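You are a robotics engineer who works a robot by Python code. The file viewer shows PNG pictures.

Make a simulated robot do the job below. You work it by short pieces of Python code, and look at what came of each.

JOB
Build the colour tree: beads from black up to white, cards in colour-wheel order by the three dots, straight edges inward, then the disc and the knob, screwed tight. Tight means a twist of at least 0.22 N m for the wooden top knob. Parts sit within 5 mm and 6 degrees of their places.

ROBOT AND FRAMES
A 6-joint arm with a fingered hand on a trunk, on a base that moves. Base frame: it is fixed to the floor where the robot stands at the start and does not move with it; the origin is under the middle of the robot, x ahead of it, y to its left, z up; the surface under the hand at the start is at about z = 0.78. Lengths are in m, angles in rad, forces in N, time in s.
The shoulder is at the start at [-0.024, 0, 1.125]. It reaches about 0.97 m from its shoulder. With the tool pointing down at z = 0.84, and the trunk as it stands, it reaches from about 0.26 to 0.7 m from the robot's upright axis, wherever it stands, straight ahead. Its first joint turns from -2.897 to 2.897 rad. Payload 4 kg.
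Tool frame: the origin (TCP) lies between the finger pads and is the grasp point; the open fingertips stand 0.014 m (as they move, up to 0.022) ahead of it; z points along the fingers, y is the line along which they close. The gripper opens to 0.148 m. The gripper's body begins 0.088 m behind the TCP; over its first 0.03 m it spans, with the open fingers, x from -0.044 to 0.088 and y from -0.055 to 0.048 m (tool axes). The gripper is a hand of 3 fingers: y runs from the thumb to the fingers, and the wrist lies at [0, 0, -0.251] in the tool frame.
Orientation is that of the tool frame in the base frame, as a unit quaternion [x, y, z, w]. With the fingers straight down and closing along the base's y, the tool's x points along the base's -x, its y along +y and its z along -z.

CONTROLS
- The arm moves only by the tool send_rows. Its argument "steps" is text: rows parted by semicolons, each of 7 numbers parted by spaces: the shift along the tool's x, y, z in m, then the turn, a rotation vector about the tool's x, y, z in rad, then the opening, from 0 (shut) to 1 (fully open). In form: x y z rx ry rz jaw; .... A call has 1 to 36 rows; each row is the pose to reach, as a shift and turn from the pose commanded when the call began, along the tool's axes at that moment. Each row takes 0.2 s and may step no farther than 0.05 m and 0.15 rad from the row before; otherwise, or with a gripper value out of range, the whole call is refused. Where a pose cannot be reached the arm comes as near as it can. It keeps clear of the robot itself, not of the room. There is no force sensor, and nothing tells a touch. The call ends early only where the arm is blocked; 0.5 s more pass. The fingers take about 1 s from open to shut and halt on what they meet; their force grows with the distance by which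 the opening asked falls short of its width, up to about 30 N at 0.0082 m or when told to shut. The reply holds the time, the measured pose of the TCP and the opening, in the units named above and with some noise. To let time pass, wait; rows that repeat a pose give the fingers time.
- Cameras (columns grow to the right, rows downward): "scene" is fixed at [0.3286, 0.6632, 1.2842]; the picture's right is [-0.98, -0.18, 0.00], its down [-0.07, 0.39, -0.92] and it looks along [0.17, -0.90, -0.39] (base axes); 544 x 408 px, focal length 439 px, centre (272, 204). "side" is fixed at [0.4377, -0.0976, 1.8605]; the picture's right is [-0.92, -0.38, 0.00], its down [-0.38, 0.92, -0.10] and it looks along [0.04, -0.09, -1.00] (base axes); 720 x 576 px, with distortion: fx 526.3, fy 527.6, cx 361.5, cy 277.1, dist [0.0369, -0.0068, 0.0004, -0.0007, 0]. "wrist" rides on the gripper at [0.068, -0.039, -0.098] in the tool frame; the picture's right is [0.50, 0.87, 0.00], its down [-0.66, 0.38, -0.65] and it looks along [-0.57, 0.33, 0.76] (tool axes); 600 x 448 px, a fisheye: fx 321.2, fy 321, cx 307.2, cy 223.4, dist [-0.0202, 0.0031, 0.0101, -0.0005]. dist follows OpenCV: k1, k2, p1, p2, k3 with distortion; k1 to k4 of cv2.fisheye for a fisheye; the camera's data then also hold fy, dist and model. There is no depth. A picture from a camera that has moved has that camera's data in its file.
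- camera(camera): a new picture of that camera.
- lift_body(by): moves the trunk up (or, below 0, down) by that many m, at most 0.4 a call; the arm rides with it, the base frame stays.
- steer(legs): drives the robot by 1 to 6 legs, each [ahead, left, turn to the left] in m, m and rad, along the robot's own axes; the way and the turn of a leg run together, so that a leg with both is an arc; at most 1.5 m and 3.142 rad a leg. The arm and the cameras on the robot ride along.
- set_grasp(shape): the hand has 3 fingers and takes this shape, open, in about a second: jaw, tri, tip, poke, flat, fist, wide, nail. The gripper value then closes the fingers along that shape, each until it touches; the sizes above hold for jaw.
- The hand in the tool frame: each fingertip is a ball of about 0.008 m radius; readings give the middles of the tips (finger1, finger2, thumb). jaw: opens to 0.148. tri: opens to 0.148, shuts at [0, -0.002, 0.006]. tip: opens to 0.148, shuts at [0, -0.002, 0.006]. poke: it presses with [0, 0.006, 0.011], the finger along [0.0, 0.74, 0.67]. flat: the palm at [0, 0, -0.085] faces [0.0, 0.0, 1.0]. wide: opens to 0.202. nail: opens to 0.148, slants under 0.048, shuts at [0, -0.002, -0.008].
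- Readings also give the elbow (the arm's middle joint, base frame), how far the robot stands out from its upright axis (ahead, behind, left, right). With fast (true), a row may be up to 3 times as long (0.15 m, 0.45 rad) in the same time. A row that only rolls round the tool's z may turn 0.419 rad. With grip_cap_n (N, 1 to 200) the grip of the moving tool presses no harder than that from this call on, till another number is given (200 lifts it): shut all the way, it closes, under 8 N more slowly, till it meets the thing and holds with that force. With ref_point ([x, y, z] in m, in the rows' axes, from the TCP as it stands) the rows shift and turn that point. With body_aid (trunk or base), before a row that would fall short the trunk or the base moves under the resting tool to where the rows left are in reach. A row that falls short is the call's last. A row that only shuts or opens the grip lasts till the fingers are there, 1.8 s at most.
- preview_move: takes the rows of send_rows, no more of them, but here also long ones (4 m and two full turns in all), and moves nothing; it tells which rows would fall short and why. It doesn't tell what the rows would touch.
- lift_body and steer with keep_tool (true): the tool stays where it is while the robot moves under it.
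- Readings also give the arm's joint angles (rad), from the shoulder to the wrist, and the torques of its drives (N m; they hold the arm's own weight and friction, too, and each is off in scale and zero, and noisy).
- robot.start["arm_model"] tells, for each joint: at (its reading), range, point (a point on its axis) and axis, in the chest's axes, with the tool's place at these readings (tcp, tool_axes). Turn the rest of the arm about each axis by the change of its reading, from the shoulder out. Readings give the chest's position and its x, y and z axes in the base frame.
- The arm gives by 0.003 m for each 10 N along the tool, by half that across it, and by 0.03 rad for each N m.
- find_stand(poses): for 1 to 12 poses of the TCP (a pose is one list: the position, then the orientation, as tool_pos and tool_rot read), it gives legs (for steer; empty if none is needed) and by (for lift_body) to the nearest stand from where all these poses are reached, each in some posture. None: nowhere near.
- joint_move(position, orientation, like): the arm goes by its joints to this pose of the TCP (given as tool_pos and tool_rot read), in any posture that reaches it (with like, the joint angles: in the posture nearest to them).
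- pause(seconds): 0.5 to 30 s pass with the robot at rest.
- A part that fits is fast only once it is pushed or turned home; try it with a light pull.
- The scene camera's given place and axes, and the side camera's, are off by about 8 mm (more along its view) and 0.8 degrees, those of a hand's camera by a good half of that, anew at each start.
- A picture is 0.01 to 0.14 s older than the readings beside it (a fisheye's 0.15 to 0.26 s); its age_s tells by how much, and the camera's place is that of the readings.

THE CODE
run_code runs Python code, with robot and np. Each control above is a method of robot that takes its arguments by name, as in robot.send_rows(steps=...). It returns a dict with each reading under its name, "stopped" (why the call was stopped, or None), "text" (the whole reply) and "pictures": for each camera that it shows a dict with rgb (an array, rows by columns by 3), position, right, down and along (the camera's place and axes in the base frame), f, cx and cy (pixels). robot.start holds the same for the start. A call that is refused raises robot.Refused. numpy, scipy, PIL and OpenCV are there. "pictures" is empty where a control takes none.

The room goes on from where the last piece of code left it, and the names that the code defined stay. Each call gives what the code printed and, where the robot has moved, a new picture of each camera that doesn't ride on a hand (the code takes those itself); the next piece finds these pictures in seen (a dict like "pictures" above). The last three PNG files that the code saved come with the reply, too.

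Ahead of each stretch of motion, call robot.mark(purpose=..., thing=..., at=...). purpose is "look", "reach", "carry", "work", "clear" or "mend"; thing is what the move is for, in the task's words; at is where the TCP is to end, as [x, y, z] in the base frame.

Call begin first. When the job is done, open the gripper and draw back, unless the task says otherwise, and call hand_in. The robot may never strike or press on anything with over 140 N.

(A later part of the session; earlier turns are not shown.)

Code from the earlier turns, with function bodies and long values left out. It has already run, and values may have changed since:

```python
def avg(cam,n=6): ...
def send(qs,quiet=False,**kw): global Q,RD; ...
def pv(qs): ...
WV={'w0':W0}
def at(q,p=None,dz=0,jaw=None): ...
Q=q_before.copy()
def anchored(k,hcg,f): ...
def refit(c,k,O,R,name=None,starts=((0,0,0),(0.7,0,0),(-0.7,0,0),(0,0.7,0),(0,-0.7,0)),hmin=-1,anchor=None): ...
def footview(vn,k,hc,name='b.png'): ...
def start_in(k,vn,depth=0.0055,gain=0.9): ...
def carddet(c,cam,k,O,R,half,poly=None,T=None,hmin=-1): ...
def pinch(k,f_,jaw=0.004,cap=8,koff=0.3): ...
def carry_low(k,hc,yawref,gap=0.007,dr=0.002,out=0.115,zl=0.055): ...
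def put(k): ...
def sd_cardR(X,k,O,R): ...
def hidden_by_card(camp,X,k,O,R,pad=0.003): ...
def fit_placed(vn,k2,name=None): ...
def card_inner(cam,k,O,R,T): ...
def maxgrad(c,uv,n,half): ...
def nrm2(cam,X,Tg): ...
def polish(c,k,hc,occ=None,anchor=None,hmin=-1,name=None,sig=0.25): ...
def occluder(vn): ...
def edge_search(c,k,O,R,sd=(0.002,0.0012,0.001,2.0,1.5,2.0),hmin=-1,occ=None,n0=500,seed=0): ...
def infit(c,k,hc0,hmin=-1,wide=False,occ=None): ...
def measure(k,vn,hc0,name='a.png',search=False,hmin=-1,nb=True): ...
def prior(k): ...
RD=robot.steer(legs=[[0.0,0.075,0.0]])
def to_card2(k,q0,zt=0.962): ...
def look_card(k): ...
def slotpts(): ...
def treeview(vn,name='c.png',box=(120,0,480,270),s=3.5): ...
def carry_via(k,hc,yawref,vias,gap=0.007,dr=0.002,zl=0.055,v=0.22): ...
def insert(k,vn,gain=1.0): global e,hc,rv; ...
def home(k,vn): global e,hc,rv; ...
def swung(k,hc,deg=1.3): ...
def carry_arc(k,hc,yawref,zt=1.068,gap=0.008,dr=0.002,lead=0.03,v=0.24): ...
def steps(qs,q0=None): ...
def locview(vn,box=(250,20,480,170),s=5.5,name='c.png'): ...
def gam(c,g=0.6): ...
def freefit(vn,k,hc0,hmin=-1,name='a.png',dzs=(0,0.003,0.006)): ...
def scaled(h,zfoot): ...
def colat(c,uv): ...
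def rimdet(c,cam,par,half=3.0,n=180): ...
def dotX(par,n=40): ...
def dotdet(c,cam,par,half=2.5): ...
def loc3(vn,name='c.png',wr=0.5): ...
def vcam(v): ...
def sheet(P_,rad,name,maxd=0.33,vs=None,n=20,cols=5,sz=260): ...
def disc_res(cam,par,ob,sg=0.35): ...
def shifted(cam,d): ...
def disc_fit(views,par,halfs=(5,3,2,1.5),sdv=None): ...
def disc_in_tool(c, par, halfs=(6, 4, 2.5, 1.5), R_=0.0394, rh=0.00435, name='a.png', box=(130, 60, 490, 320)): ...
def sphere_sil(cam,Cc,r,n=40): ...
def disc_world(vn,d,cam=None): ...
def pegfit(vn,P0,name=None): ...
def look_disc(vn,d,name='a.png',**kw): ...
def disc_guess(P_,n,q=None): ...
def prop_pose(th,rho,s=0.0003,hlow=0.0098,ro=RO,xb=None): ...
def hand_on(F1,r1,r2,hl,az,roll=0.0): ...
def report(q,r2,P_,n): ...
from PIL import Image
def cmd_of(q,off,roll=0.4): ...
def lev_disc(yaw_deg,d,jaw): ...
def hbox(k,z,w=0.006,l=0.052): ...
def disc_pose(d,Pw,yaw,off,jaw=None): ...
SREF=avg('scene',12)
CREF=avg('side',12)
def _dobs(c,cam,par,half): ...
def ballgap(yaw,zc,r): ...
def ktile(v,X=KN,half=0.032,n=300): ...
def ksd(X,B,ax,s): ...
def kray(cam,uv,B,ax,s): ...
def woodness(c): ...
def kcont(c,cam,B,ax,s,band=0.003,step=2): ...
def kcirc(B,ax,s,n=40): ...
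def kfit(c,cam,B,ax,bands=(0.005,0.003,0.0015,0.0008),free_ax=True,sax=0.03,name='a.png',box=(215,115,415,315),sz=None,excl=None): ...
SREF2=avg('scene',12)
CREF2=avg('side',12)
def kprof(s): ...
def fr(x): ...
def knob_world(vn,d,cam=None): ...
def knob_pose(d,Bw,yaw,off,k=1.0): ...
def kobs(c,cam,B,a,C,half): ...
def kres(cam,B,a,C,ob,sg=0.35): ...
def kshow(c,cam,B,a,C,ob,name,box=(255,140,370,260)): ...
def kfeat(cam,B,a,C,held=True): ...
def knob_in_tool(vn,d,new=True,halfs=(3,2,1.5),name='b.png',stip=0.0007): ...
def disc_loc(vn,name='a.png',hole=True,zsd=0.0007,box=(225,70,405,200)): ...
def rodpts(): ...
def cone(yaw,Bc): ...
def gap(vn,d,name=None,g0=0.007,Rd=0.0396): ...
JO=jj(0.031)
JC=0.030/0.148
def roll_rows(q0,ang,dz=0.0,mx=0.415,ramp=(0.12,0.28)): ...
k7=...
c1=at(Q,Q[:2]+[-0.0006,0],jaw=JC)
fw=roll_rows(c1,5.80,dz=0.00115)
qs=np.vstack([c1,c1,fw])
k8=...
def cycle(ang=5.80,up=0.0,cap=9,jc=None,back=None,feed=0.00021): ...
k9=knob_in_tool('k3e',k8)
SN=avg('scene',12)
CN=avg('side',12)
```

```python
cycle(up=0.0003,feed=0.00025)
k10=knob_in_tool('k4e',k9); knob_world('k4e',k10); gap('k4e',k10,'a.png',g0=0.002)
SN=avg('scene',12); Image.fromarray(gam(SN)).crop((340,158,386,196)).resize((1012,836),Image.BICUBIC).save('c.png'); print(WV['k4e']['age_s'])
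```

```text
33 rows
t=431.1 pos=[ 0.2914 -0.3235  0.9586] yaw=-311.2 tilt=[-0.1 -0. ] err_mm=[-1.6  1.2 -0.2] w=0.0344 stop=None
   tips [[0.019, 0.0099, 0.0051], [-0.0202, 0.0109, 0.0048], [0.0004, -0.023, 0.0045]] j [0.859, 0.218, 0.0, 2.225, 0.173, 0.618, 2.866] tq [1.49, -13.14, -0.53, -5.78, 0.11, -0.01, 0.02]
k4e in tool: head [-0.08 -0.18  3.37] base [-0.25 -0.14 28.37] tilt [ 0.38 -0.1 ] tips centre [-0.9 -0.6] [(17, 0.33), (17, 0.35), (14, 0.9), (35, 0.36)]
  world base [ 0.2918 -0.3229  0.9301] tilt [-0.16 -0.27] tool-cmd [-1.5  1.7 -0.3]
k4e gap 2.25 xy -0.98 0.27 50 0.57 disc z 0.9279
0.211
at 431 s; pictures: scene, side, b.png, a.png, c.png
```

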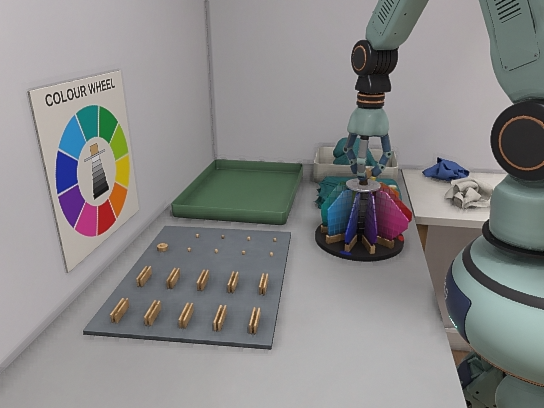

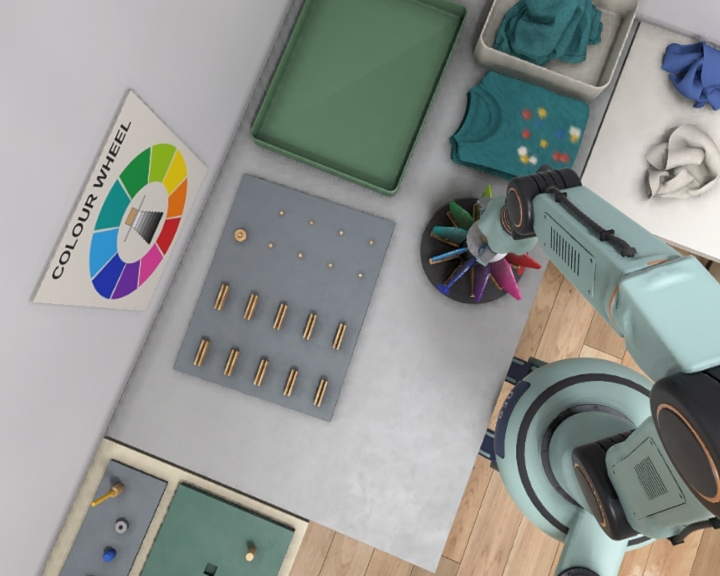

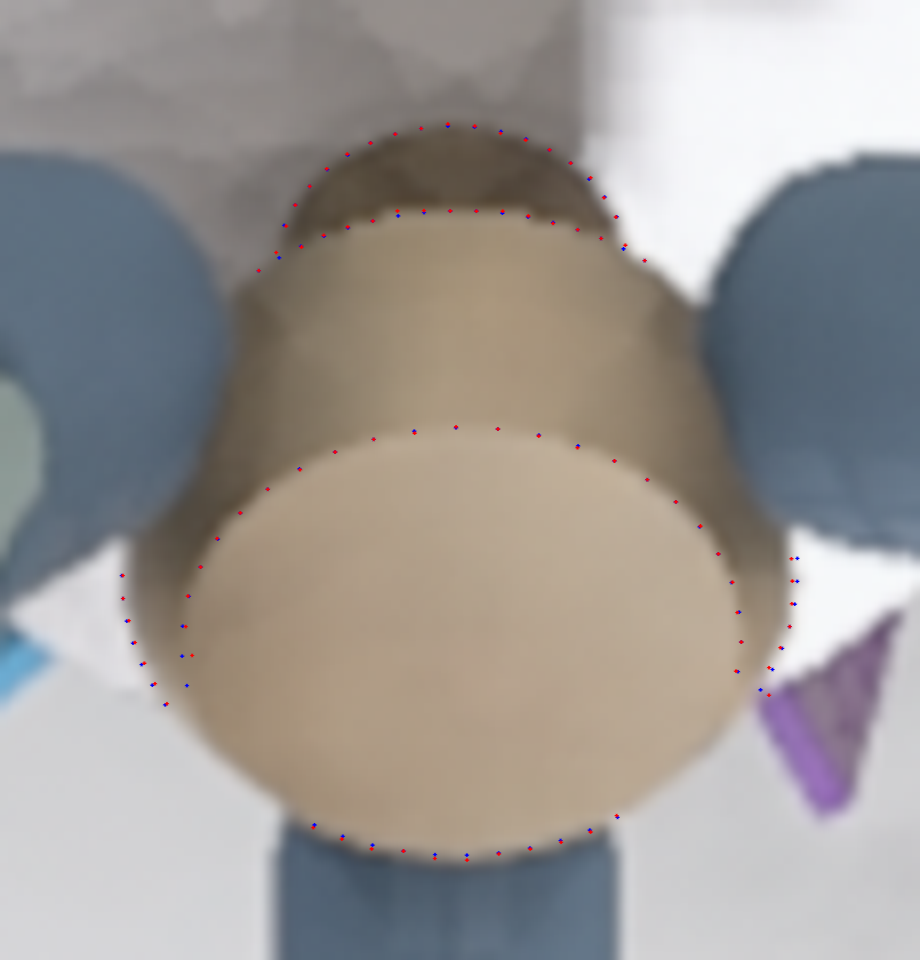

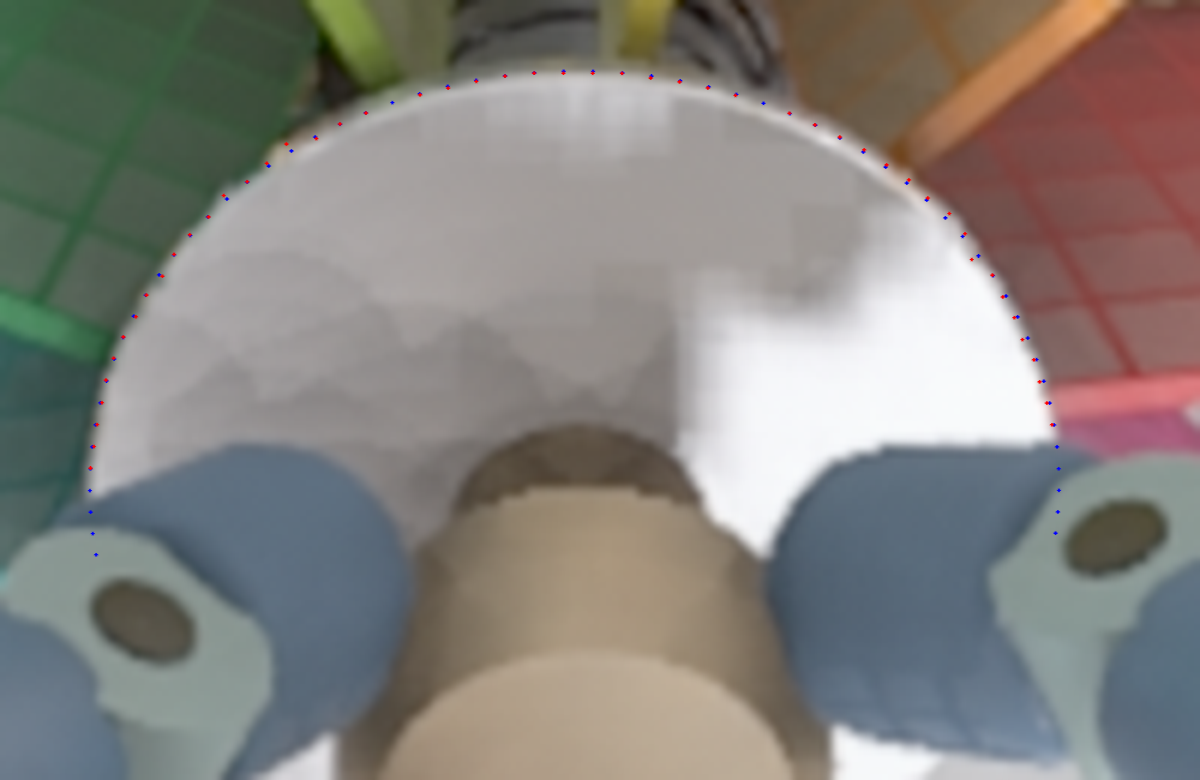

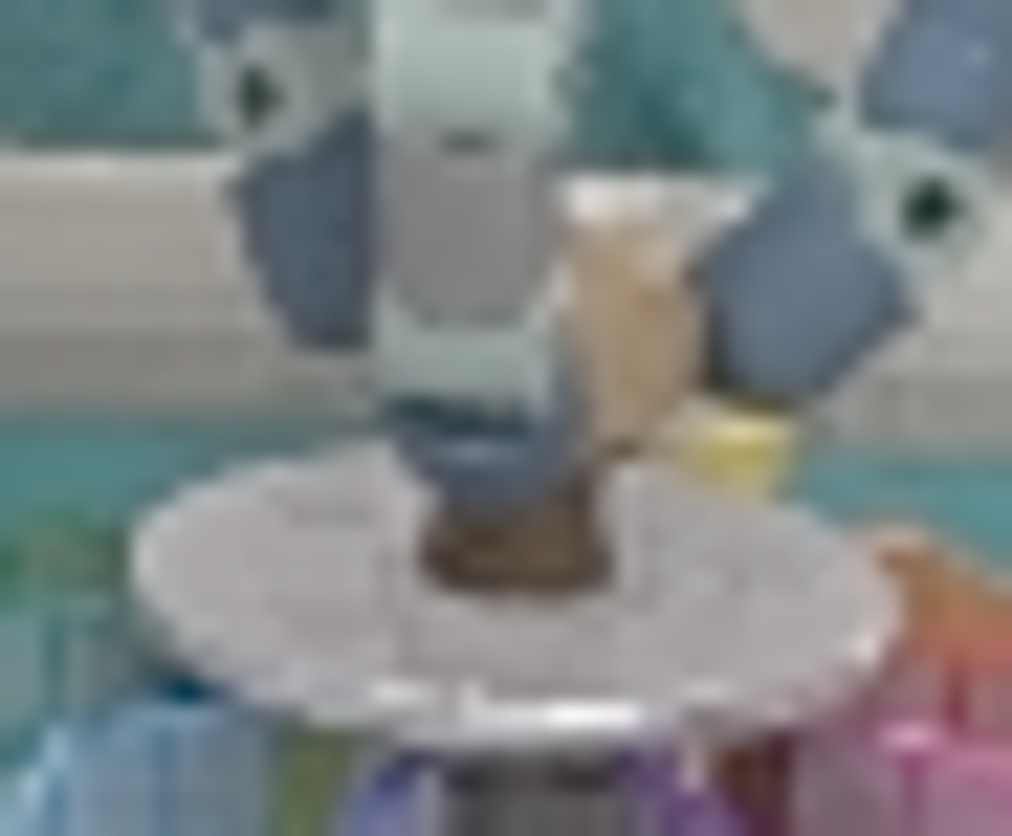

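```python
CN=avg('side',16); SN=avg('scene',16)
def dif(a,b,box,s):
    A=a['rgbf'][box[1]:box[3],box[0]:box[2]]; B=b['rgbf'][box[1]:box[3],box[0]:box[2]]
    D=np.clip(128+4*(B-A*np.median(B.sum(2)/A.sum(2))),0,255).astype(np.uint8); return np.array(Image.fromarray(D).resize((D.shape[1]*s,D.shape[0]*s),Image.NEAREST))
Image.fromarray(np.hstack([dif(SREF,SREF2,(305,160,425,270),7),dif(SREF2,SN,(305,160,425,270),7)])).save('a.png')
Image.fromarray(np.hstack([dif(CREF,CREF2,(410,175,550,315),6),dif(CREF,CN,(410,175,550,315),6)])).save('b.png')
```

```text
at 431 s; pictures: a.png, b.png
```

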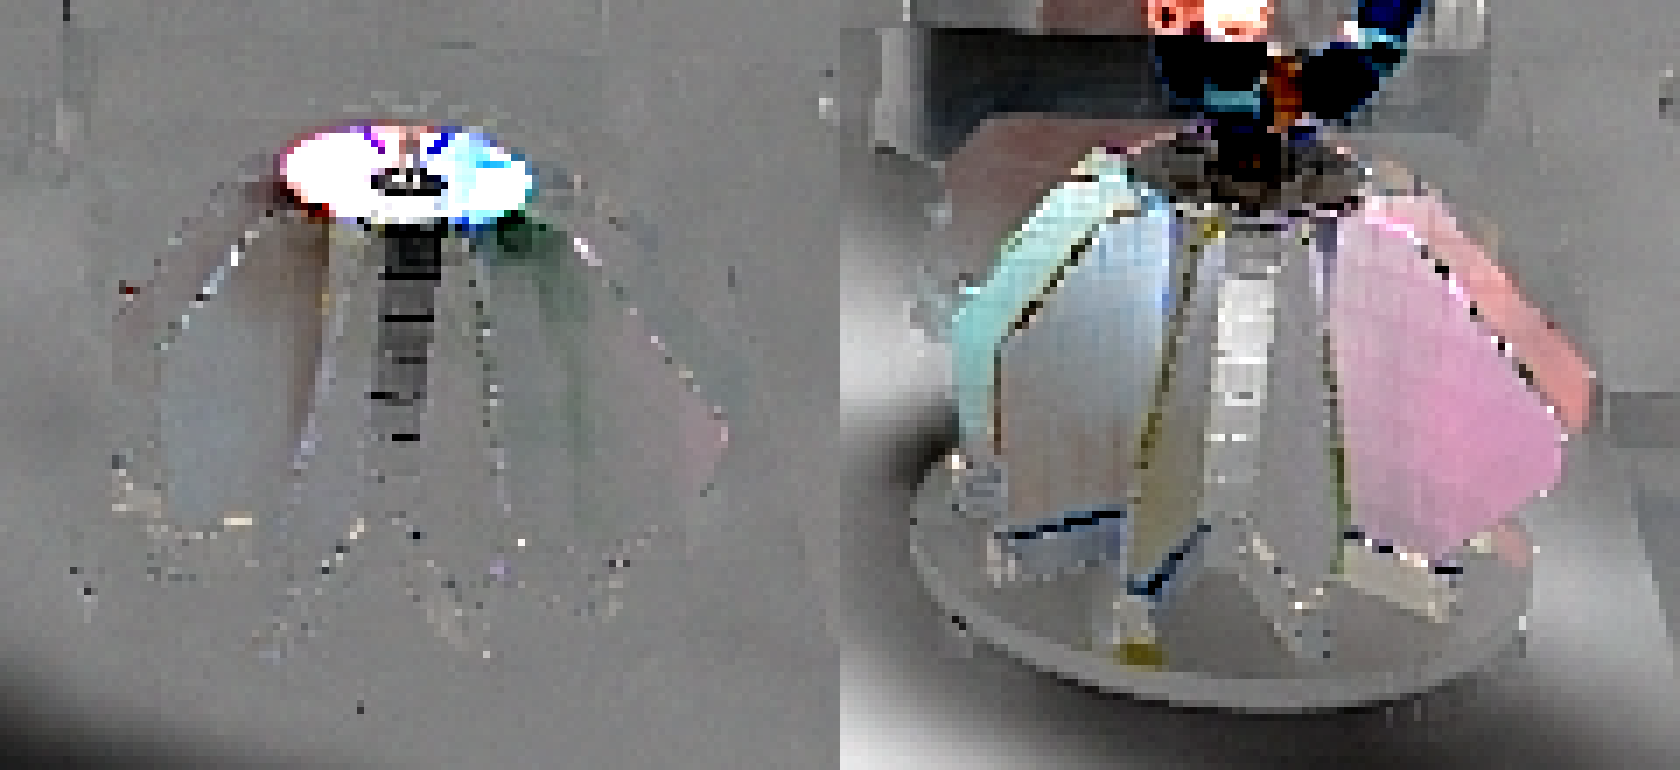

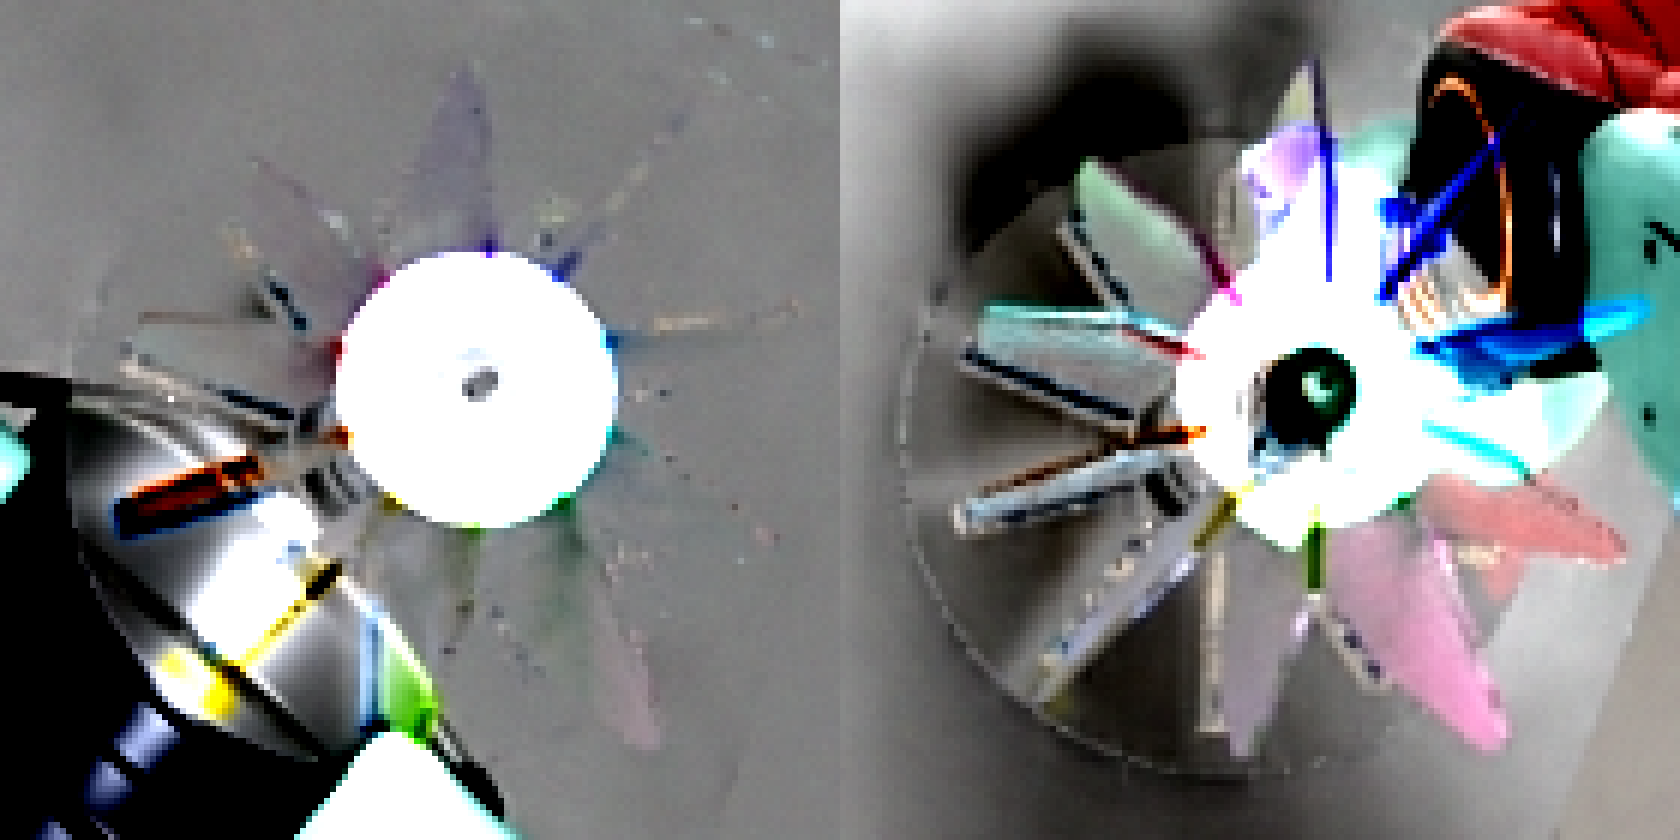

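```python
def regrip(up,jc,cap,ang,press,feed=0.00023):
    o=at(Q,jaw=JO); bk=roll_rows(o,-(RD['joint angles'][6]+2.935),dz=-up,ramp=(0.22,))
    c1=at(bk[-1],jaw=jc); fw=roll_rows(c1,ang,dz=feed*ang,ramp=(0.18,))
    fw[:,2]-=press*np.minimum(1,np.arange(1,len(fw)+1)/3)
    qs=np.vstack([o,bk,c1,fw]); print(len(qs),'rows'); send(qs,grip_cap_n=cap)
regrip(0.001,JC,10,3.9,0.003)
k11=knob_in_tool('k5a',k10); knob_world('k5a',k11); gap('k5a',k11,'a.png',g0=0.002)
SN=avg('scene',12); Image.fromarray(gam(SN)).crop((340,158,386,196)).resize((1012,836),Image.BICUBIC).save('c.png')
```

```text
28 rows
t=438.8 pos=[ 0.2917 -0.321   0.9558] yaw=-202.3 tilt=[0.1 0.1] err_mm=[-1.3  3.7 -0.1] w=0.0314 stop=None
   tips [[0.0184, 0.0143, 0.0046], [-0.0202, 0.0093, 0.0051], [-0.0002, -0.022, 0.0061]] j [0.859, 0.225, 0.0, 2.225, 0.178, 0.614, 0.958] tq [2.06, -13.23, -0.81, -5.25, 0.33, -0.08, 0.1]
k5a in tool: head [0.23 0.09 0.99] base [ 0.2   0.2  25.99] tilt [ 0.07 -0.26] tips centre [0.6 0.5] [(17, 0.36), (17, 0.93), (13, 0.78), (35, 0.39)]
  world base [ 0.2921 -0.3215  0.9296] tilt [0.2  0.05] tool-cmd [-0.9  3.4 -0.3]
k5a gap 1.69 xy -0.14 0.18 50 0.49 disc z 0.928
at 439 s; pictures: scene, side, b.png, a.png, c.png
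```

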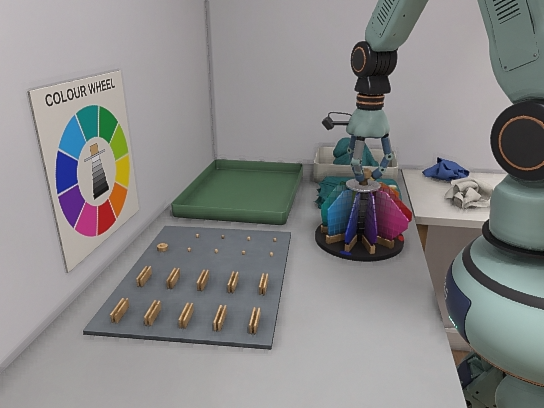

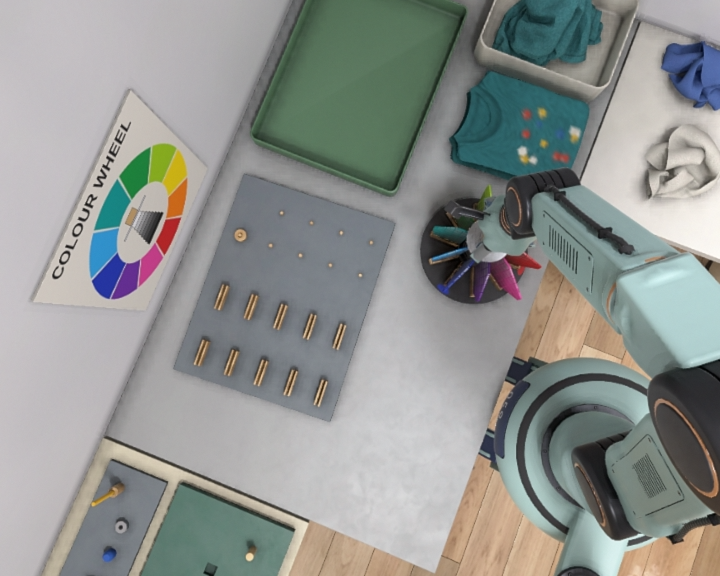

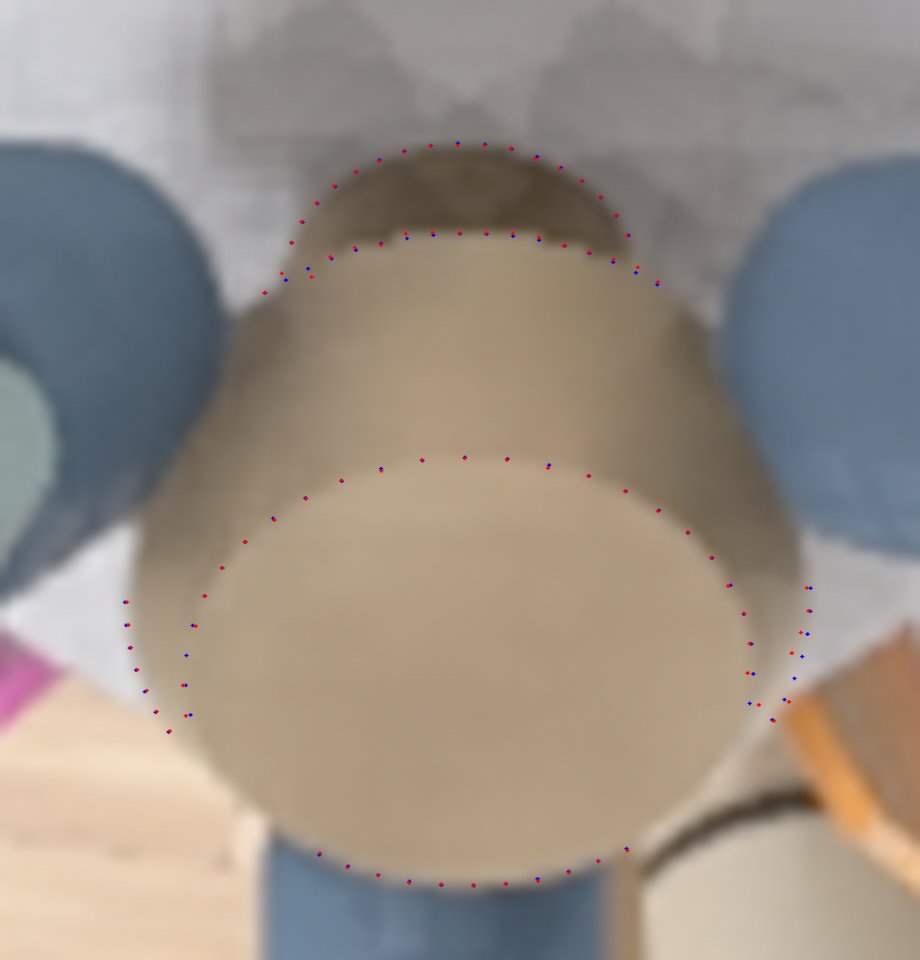

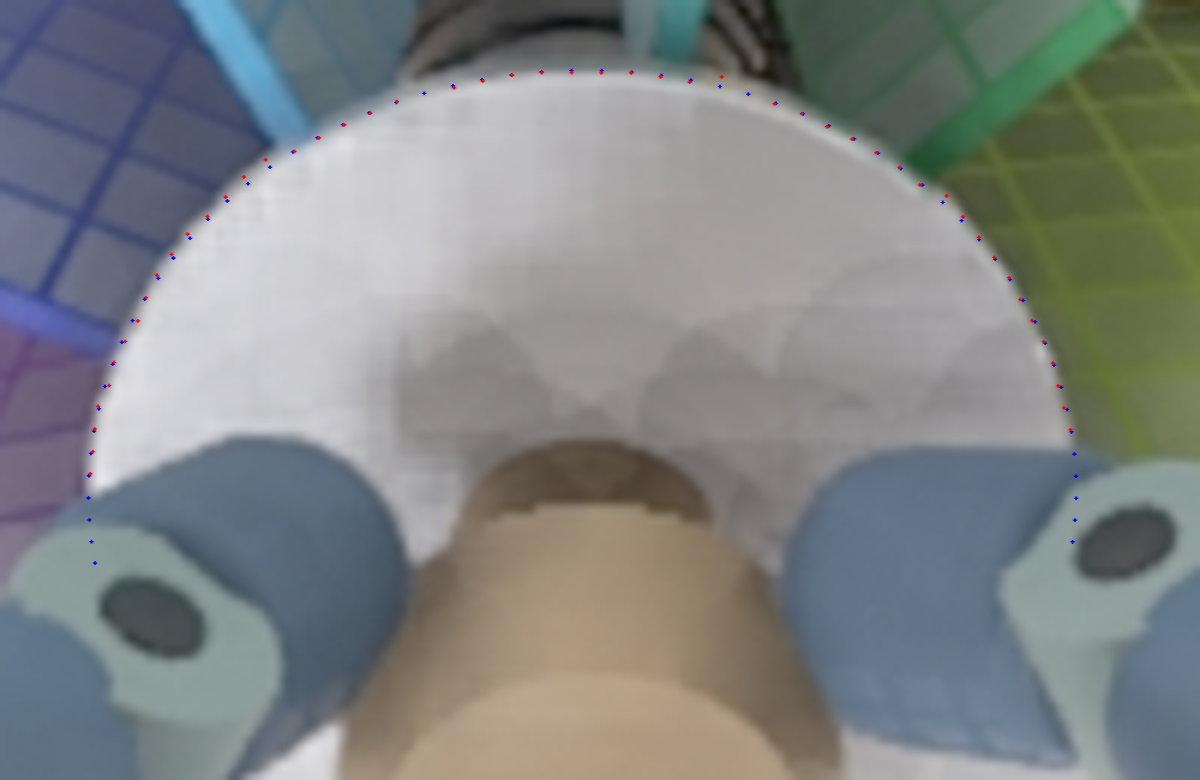

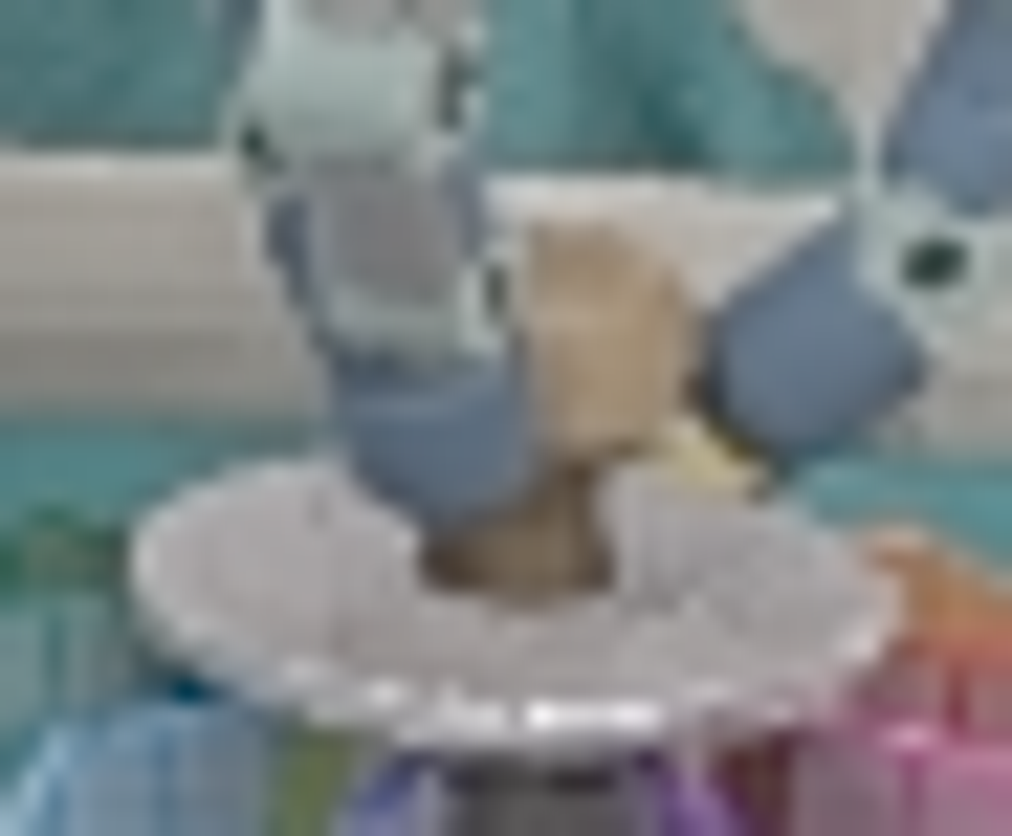

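```python
fw=roll_rows(Q,1.9,dz=-0.0005,ramp=(0.16,)); send(fw)
k12=knob_in_tool('k5e',k11); knob_world('k5e',k12); gap('k5e',k12,'a.png',g0=0.001)
SN=avg('scene',12); Image.fromarray(gam(SN)).crop((340,158,386,196)).resize((1012,836),Image.BICUBIC).save('c.png')
```

```text
t=440.5 pos=[ 0.2928 -0.3226  0.9565] yaw=-310.8 tilt=[0.1 0. ] err_mm=[-0.2  2.1  0.1] w=0.0318 stop=None
   tips [[0.0194, 0.0106, 0.0056], [-0.0201, 0.0102, 0.006], [-0.0001, -0.0225, 0.0046]] j [0.859, 0.225, 0.0, 2.224, 0.175, 0.614, 2.855] tq [2.48, -13.45, -0.79, -5.41, 0.25, -0.05, 0.21]
k5e in tool: head [-0.19  0.02  2.  ] base [-0.26 -0.05 27.  ] tilt [0.16 0.17] tips centre [-0.2 -0.1] [(17, 0.31), (17, 0.41), (14, 0.83), (35, 0.39)]
  world base [ 0.2926 -0.3221  0.9297] tilt [-0.16 -0.13] tool-cmd [-0.6  2.3  0.4]
k5e gap 1.95 xy -1.07 0.38 50 0.53 disc z 0.9278
at 441 s; pictures: scene, side, b.png, a.png, c.png
```

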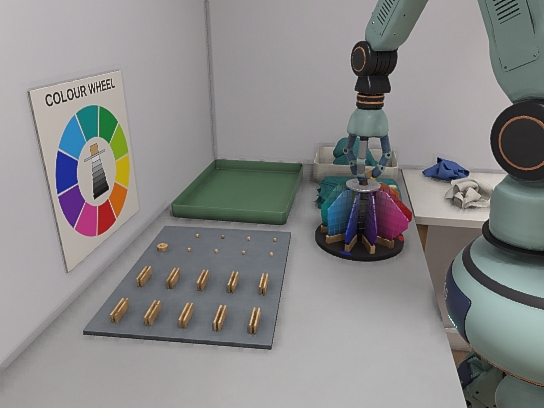

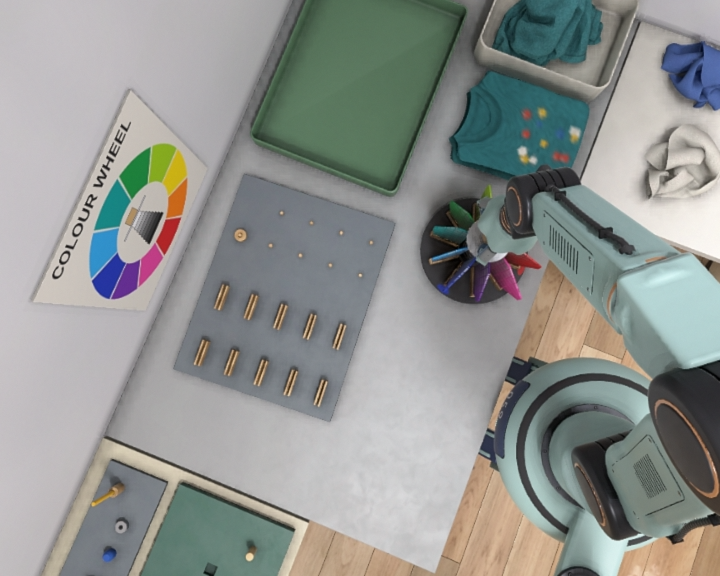

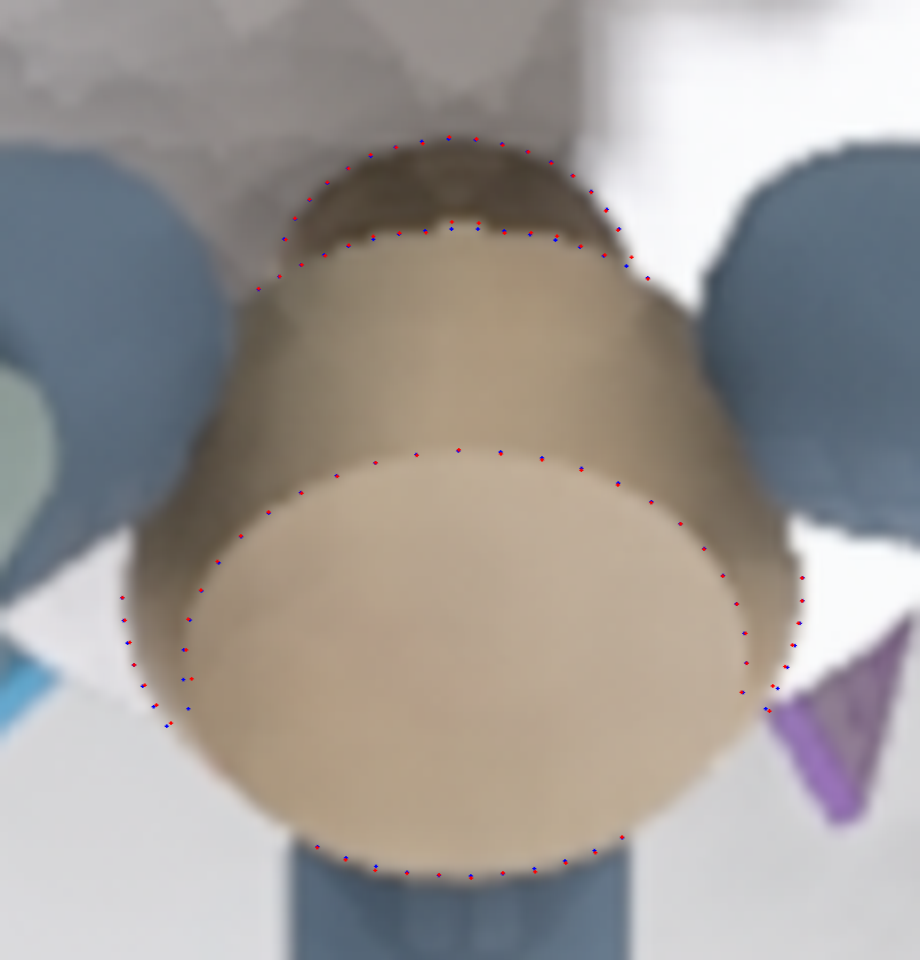

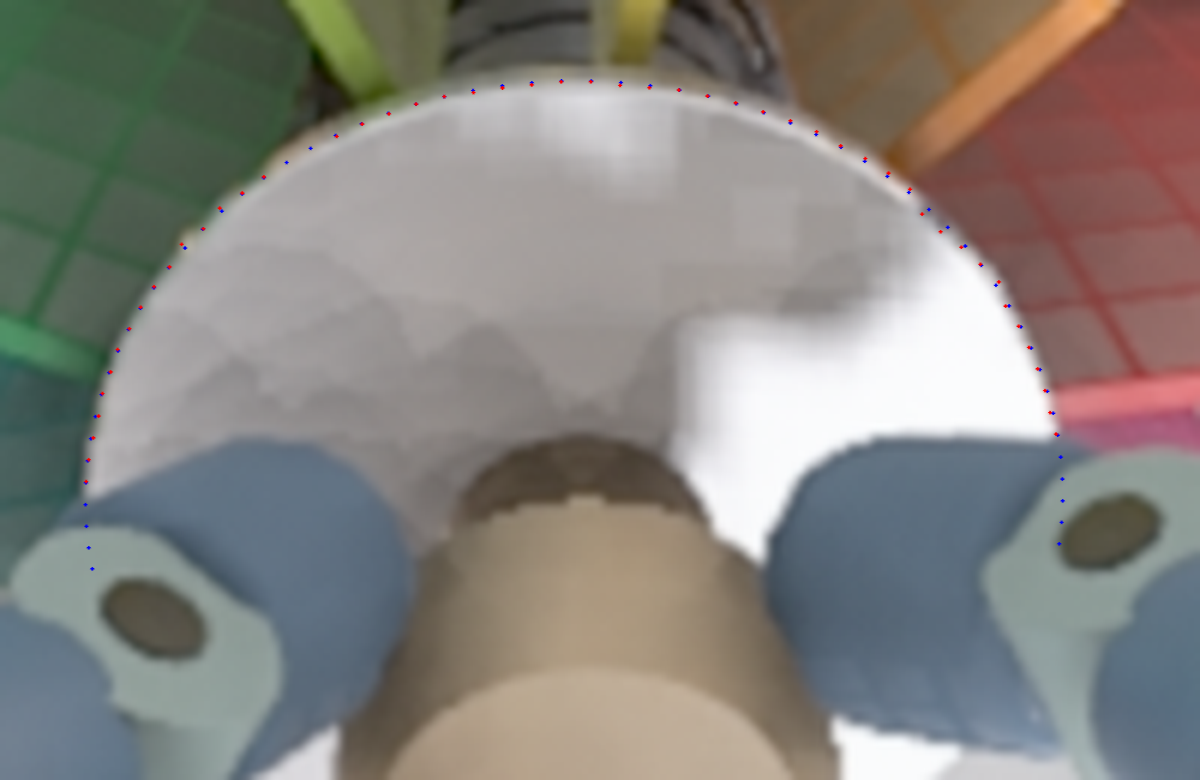

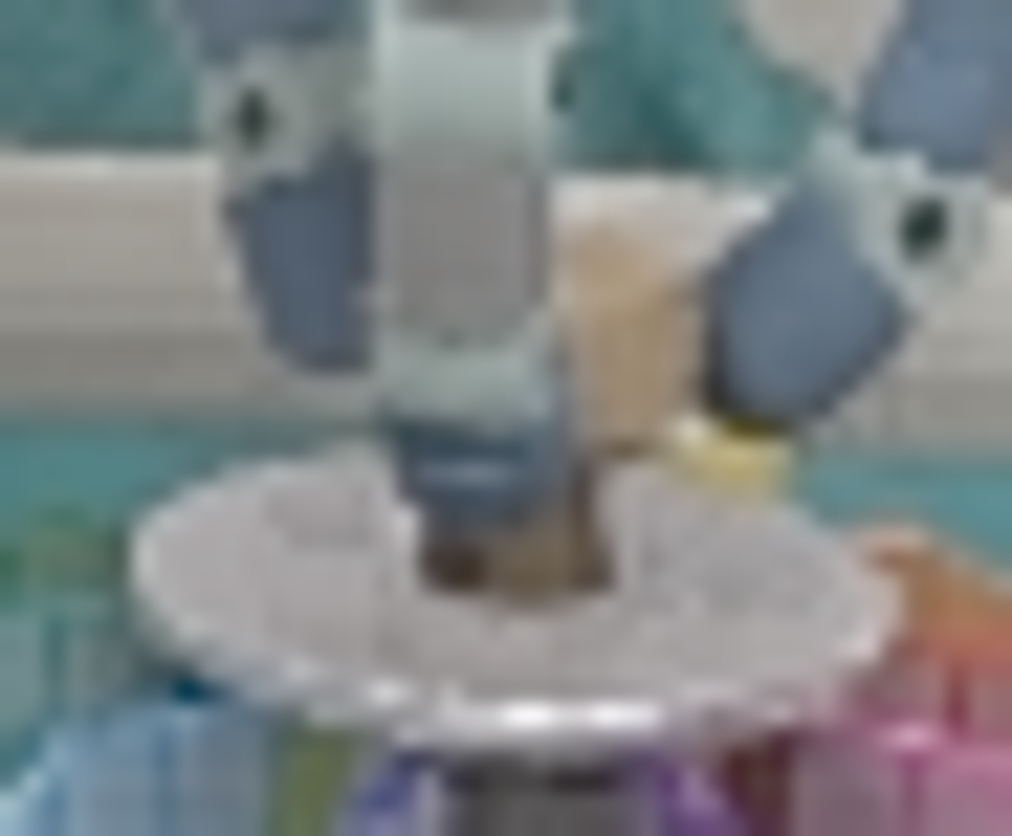

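```python
o=at(Q,jaw=JO); bk=roll_rows(o,-3.45,dz=-(0.9612-Q[2]),ramp=(0.10,0.26)); send(np.vstack([o,bk]))
k13=knob_in_tool('k6o',dict(B=np.array([0,0,0.032]),a=np.array([0,0,-1.])),stip=0.003,halfs=(4,2.5,1.5)); knob_world('k6o',k13); gap('k6o',k13,'a.png',g0=0.001)
SN=avg('scene',16); CN=avg('side',16); Image.fromarray(gam(SN)).crop((340,158,386,196)).resize((1012,836),Image.BICUBIC).save('c.png')
```

```text
t=444.0 pos=[ 0.2927 -0.3229  0.9603] yaw=-113.3 tilt=[-0.2  0.3] err_mm=[-0.3  1.8 -0.9] w=0.0464 stop=None
   tips [[0.027, 0.0158, 0.0066], [-0.0266, 0.0163, 0.0057], [0.0003, -0.0316, 0.0061]] j [0.853, 0.213, 0.0, 2.22, 0.157, 0.627, -0.571] tq [2.61, -12.2, -0.54, -5.41, 0.2, 0.0, 0.13]
k6o in tool: head [ 0.36 -1.04  6.72] base [ 0.42 -1.1  31.72] tilt [-0.13  0.13] tips centre [ 0.  -0.2] [(17, 0.35), (17, 0.43), (11, 1.32), (35, 0.4)]
  world base [ 0.2916 -0.3221  0.9287] tilt [0.36 0.01] tool-cmd [-0.4  1.9 -0.8]
k6o gap 1.22 xy -0.07 -0.48 47 0.49 disc z 0.9275
at 444 s; pictures: scene, side, b.png, a.png, c.png
```

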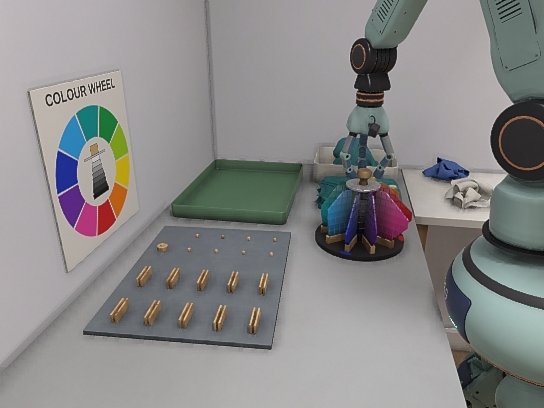

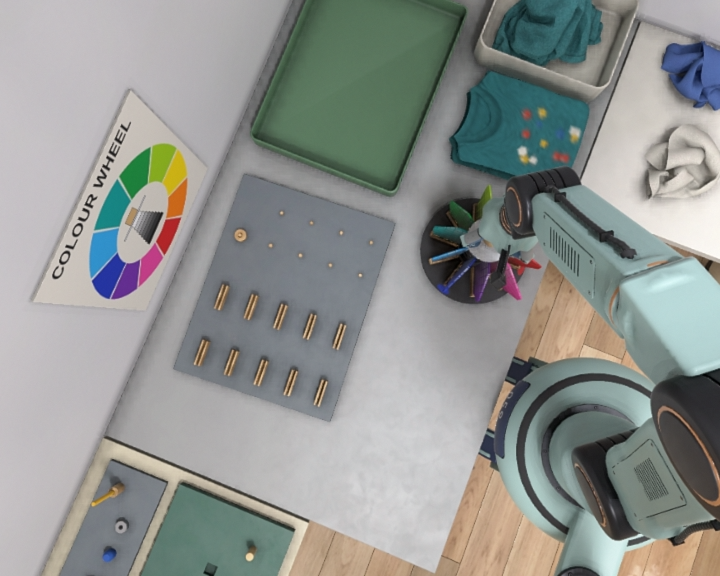

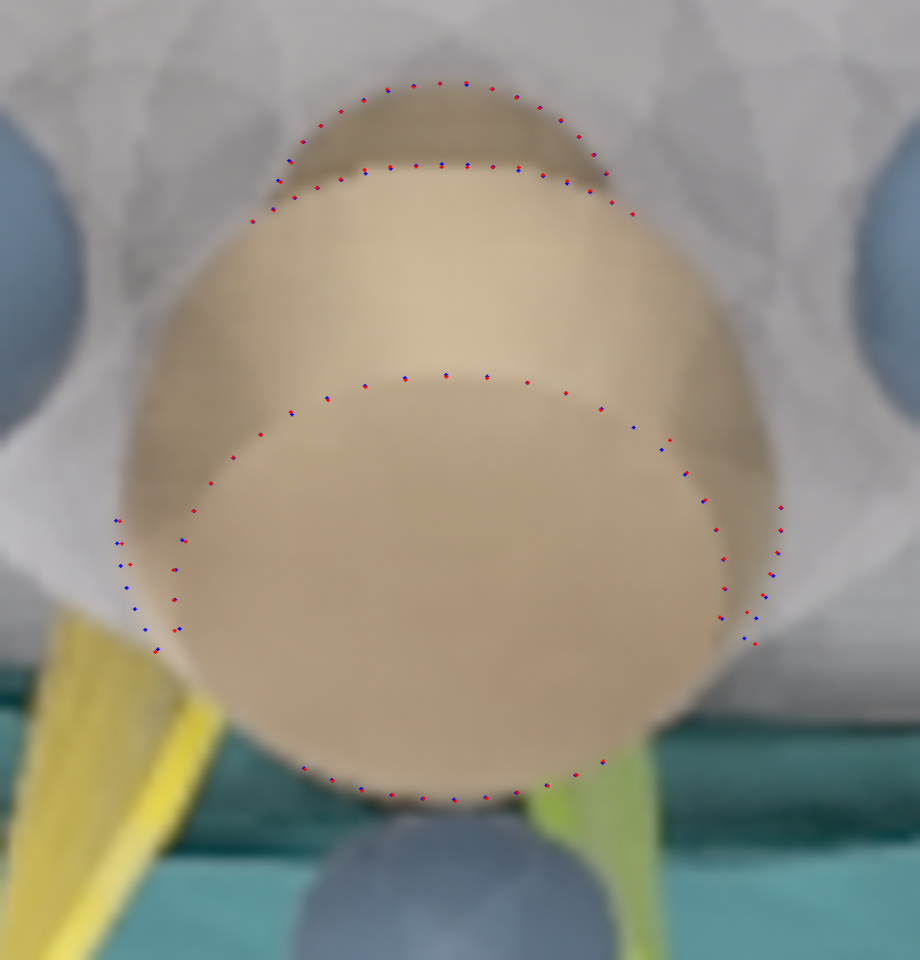

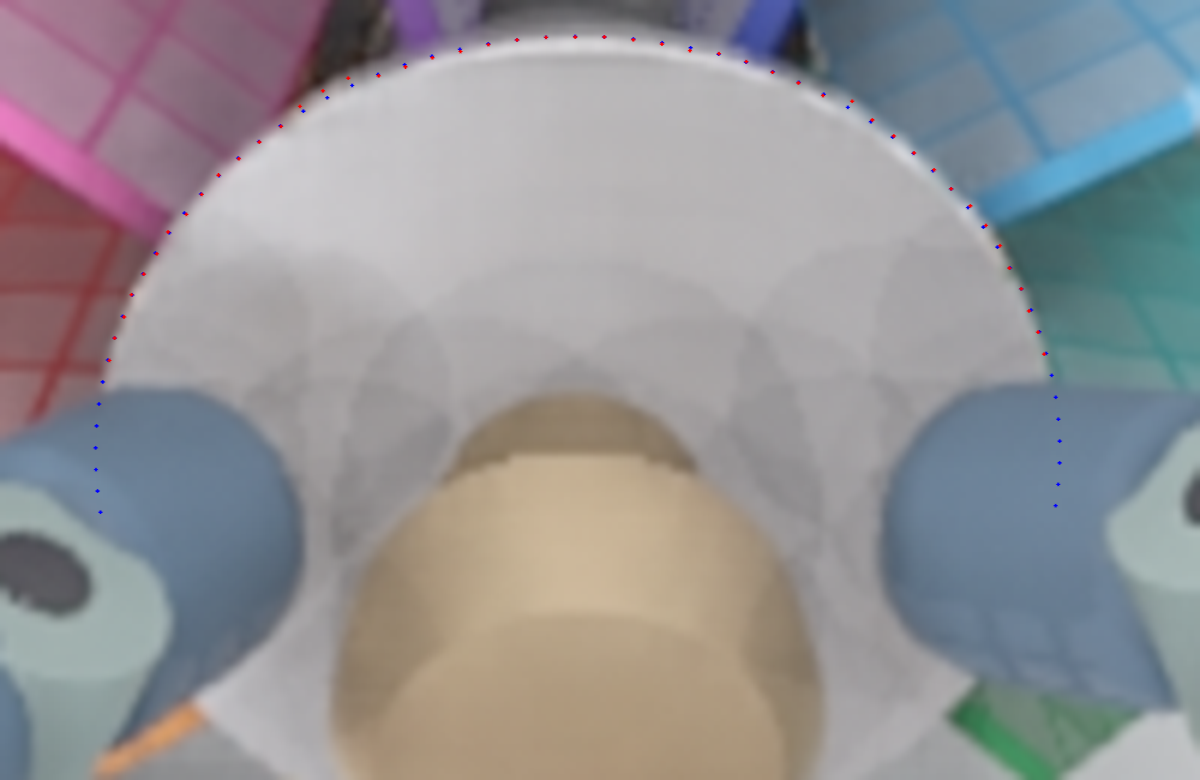

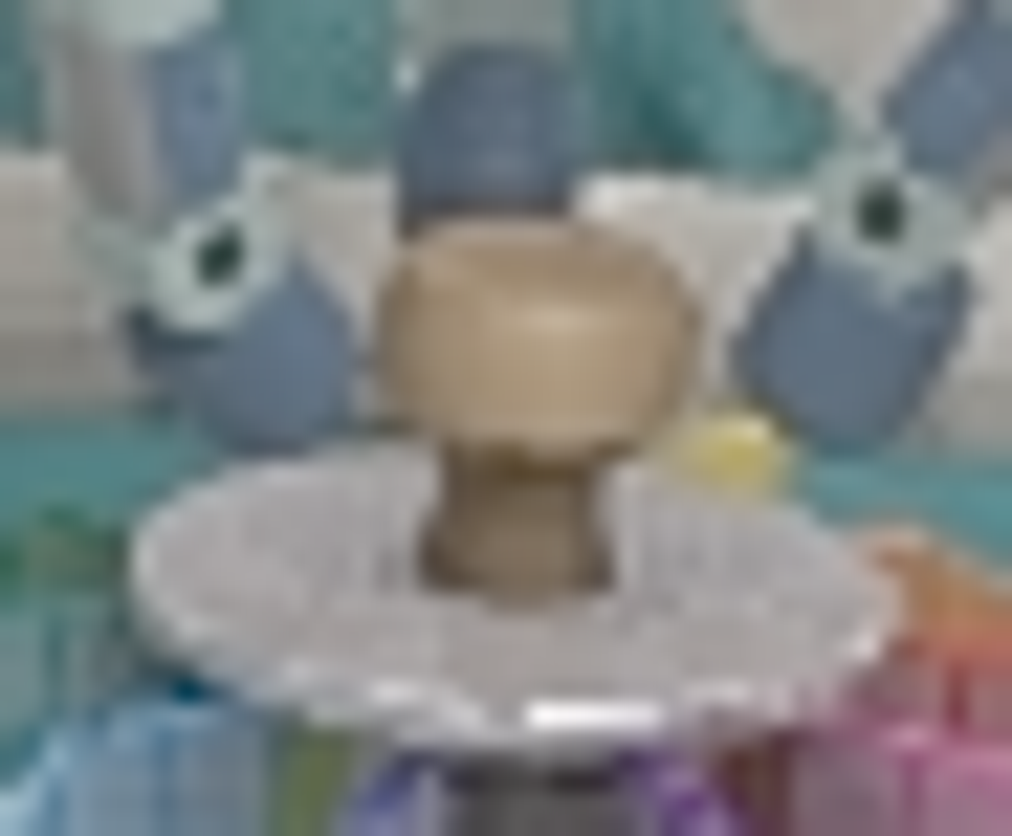

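```python
qa=at(Q,Q[:2]+[-0.0005,0.0002])
send([at(qa,dz=-0.0008,jaw=0.030/0.148),at(qa,dz=-0.003,jaw=0.025/0.148),at(qa,dz=-0.0052,jaw=0.018/0.148),at(qa,dz=-0.0056,jaw=0.018/0.148)],grip_cap_n=28)
k14=knob_in_tool('k6c',dict(B=np.array([0,0,0.027]),a=np.array([0,0,-1.])),halfs=(4,2.5,1.5)); knob_world('k6c',k14)
TQ0=[RD['joint torques']]
```

```text
t=445.7 pos=[ 0.291  -0.322   0.9578] yaw=-113.8 tilt=[-0.3  0.4] err_mm=[-1.5  2.5  2.2] w=0.0337 stop=None
   tips [[0.0181, 0.0107, 0.004], [-0.0188, 0.0101, 0.0042], [0.0003, -0.0212, 0.0041]] j [0.853, 0.22, 0.0, 2.224, 0.159, 0.618, -0.565] tq [1.89, -10.38, -0.74, -4.32, 0.18, -0.02, 0.03]
k6c in tool: head [ 0.35 -0.4   4.27] base [ 0.57 -0.43 29.27] tilt [-0.5   0.07] tips centre [-0.2 -0. ] [(17, 0.35), (8, 0.48), (13, 1.46), (22, 0.47)]
  world base [ 0.2913 -0.3216  0.9288] tilt [ 0.2 -0.2] tool-cmd [-0.8  2.4  2.5]
at 446 s; pictures: scene, side, b.png
```

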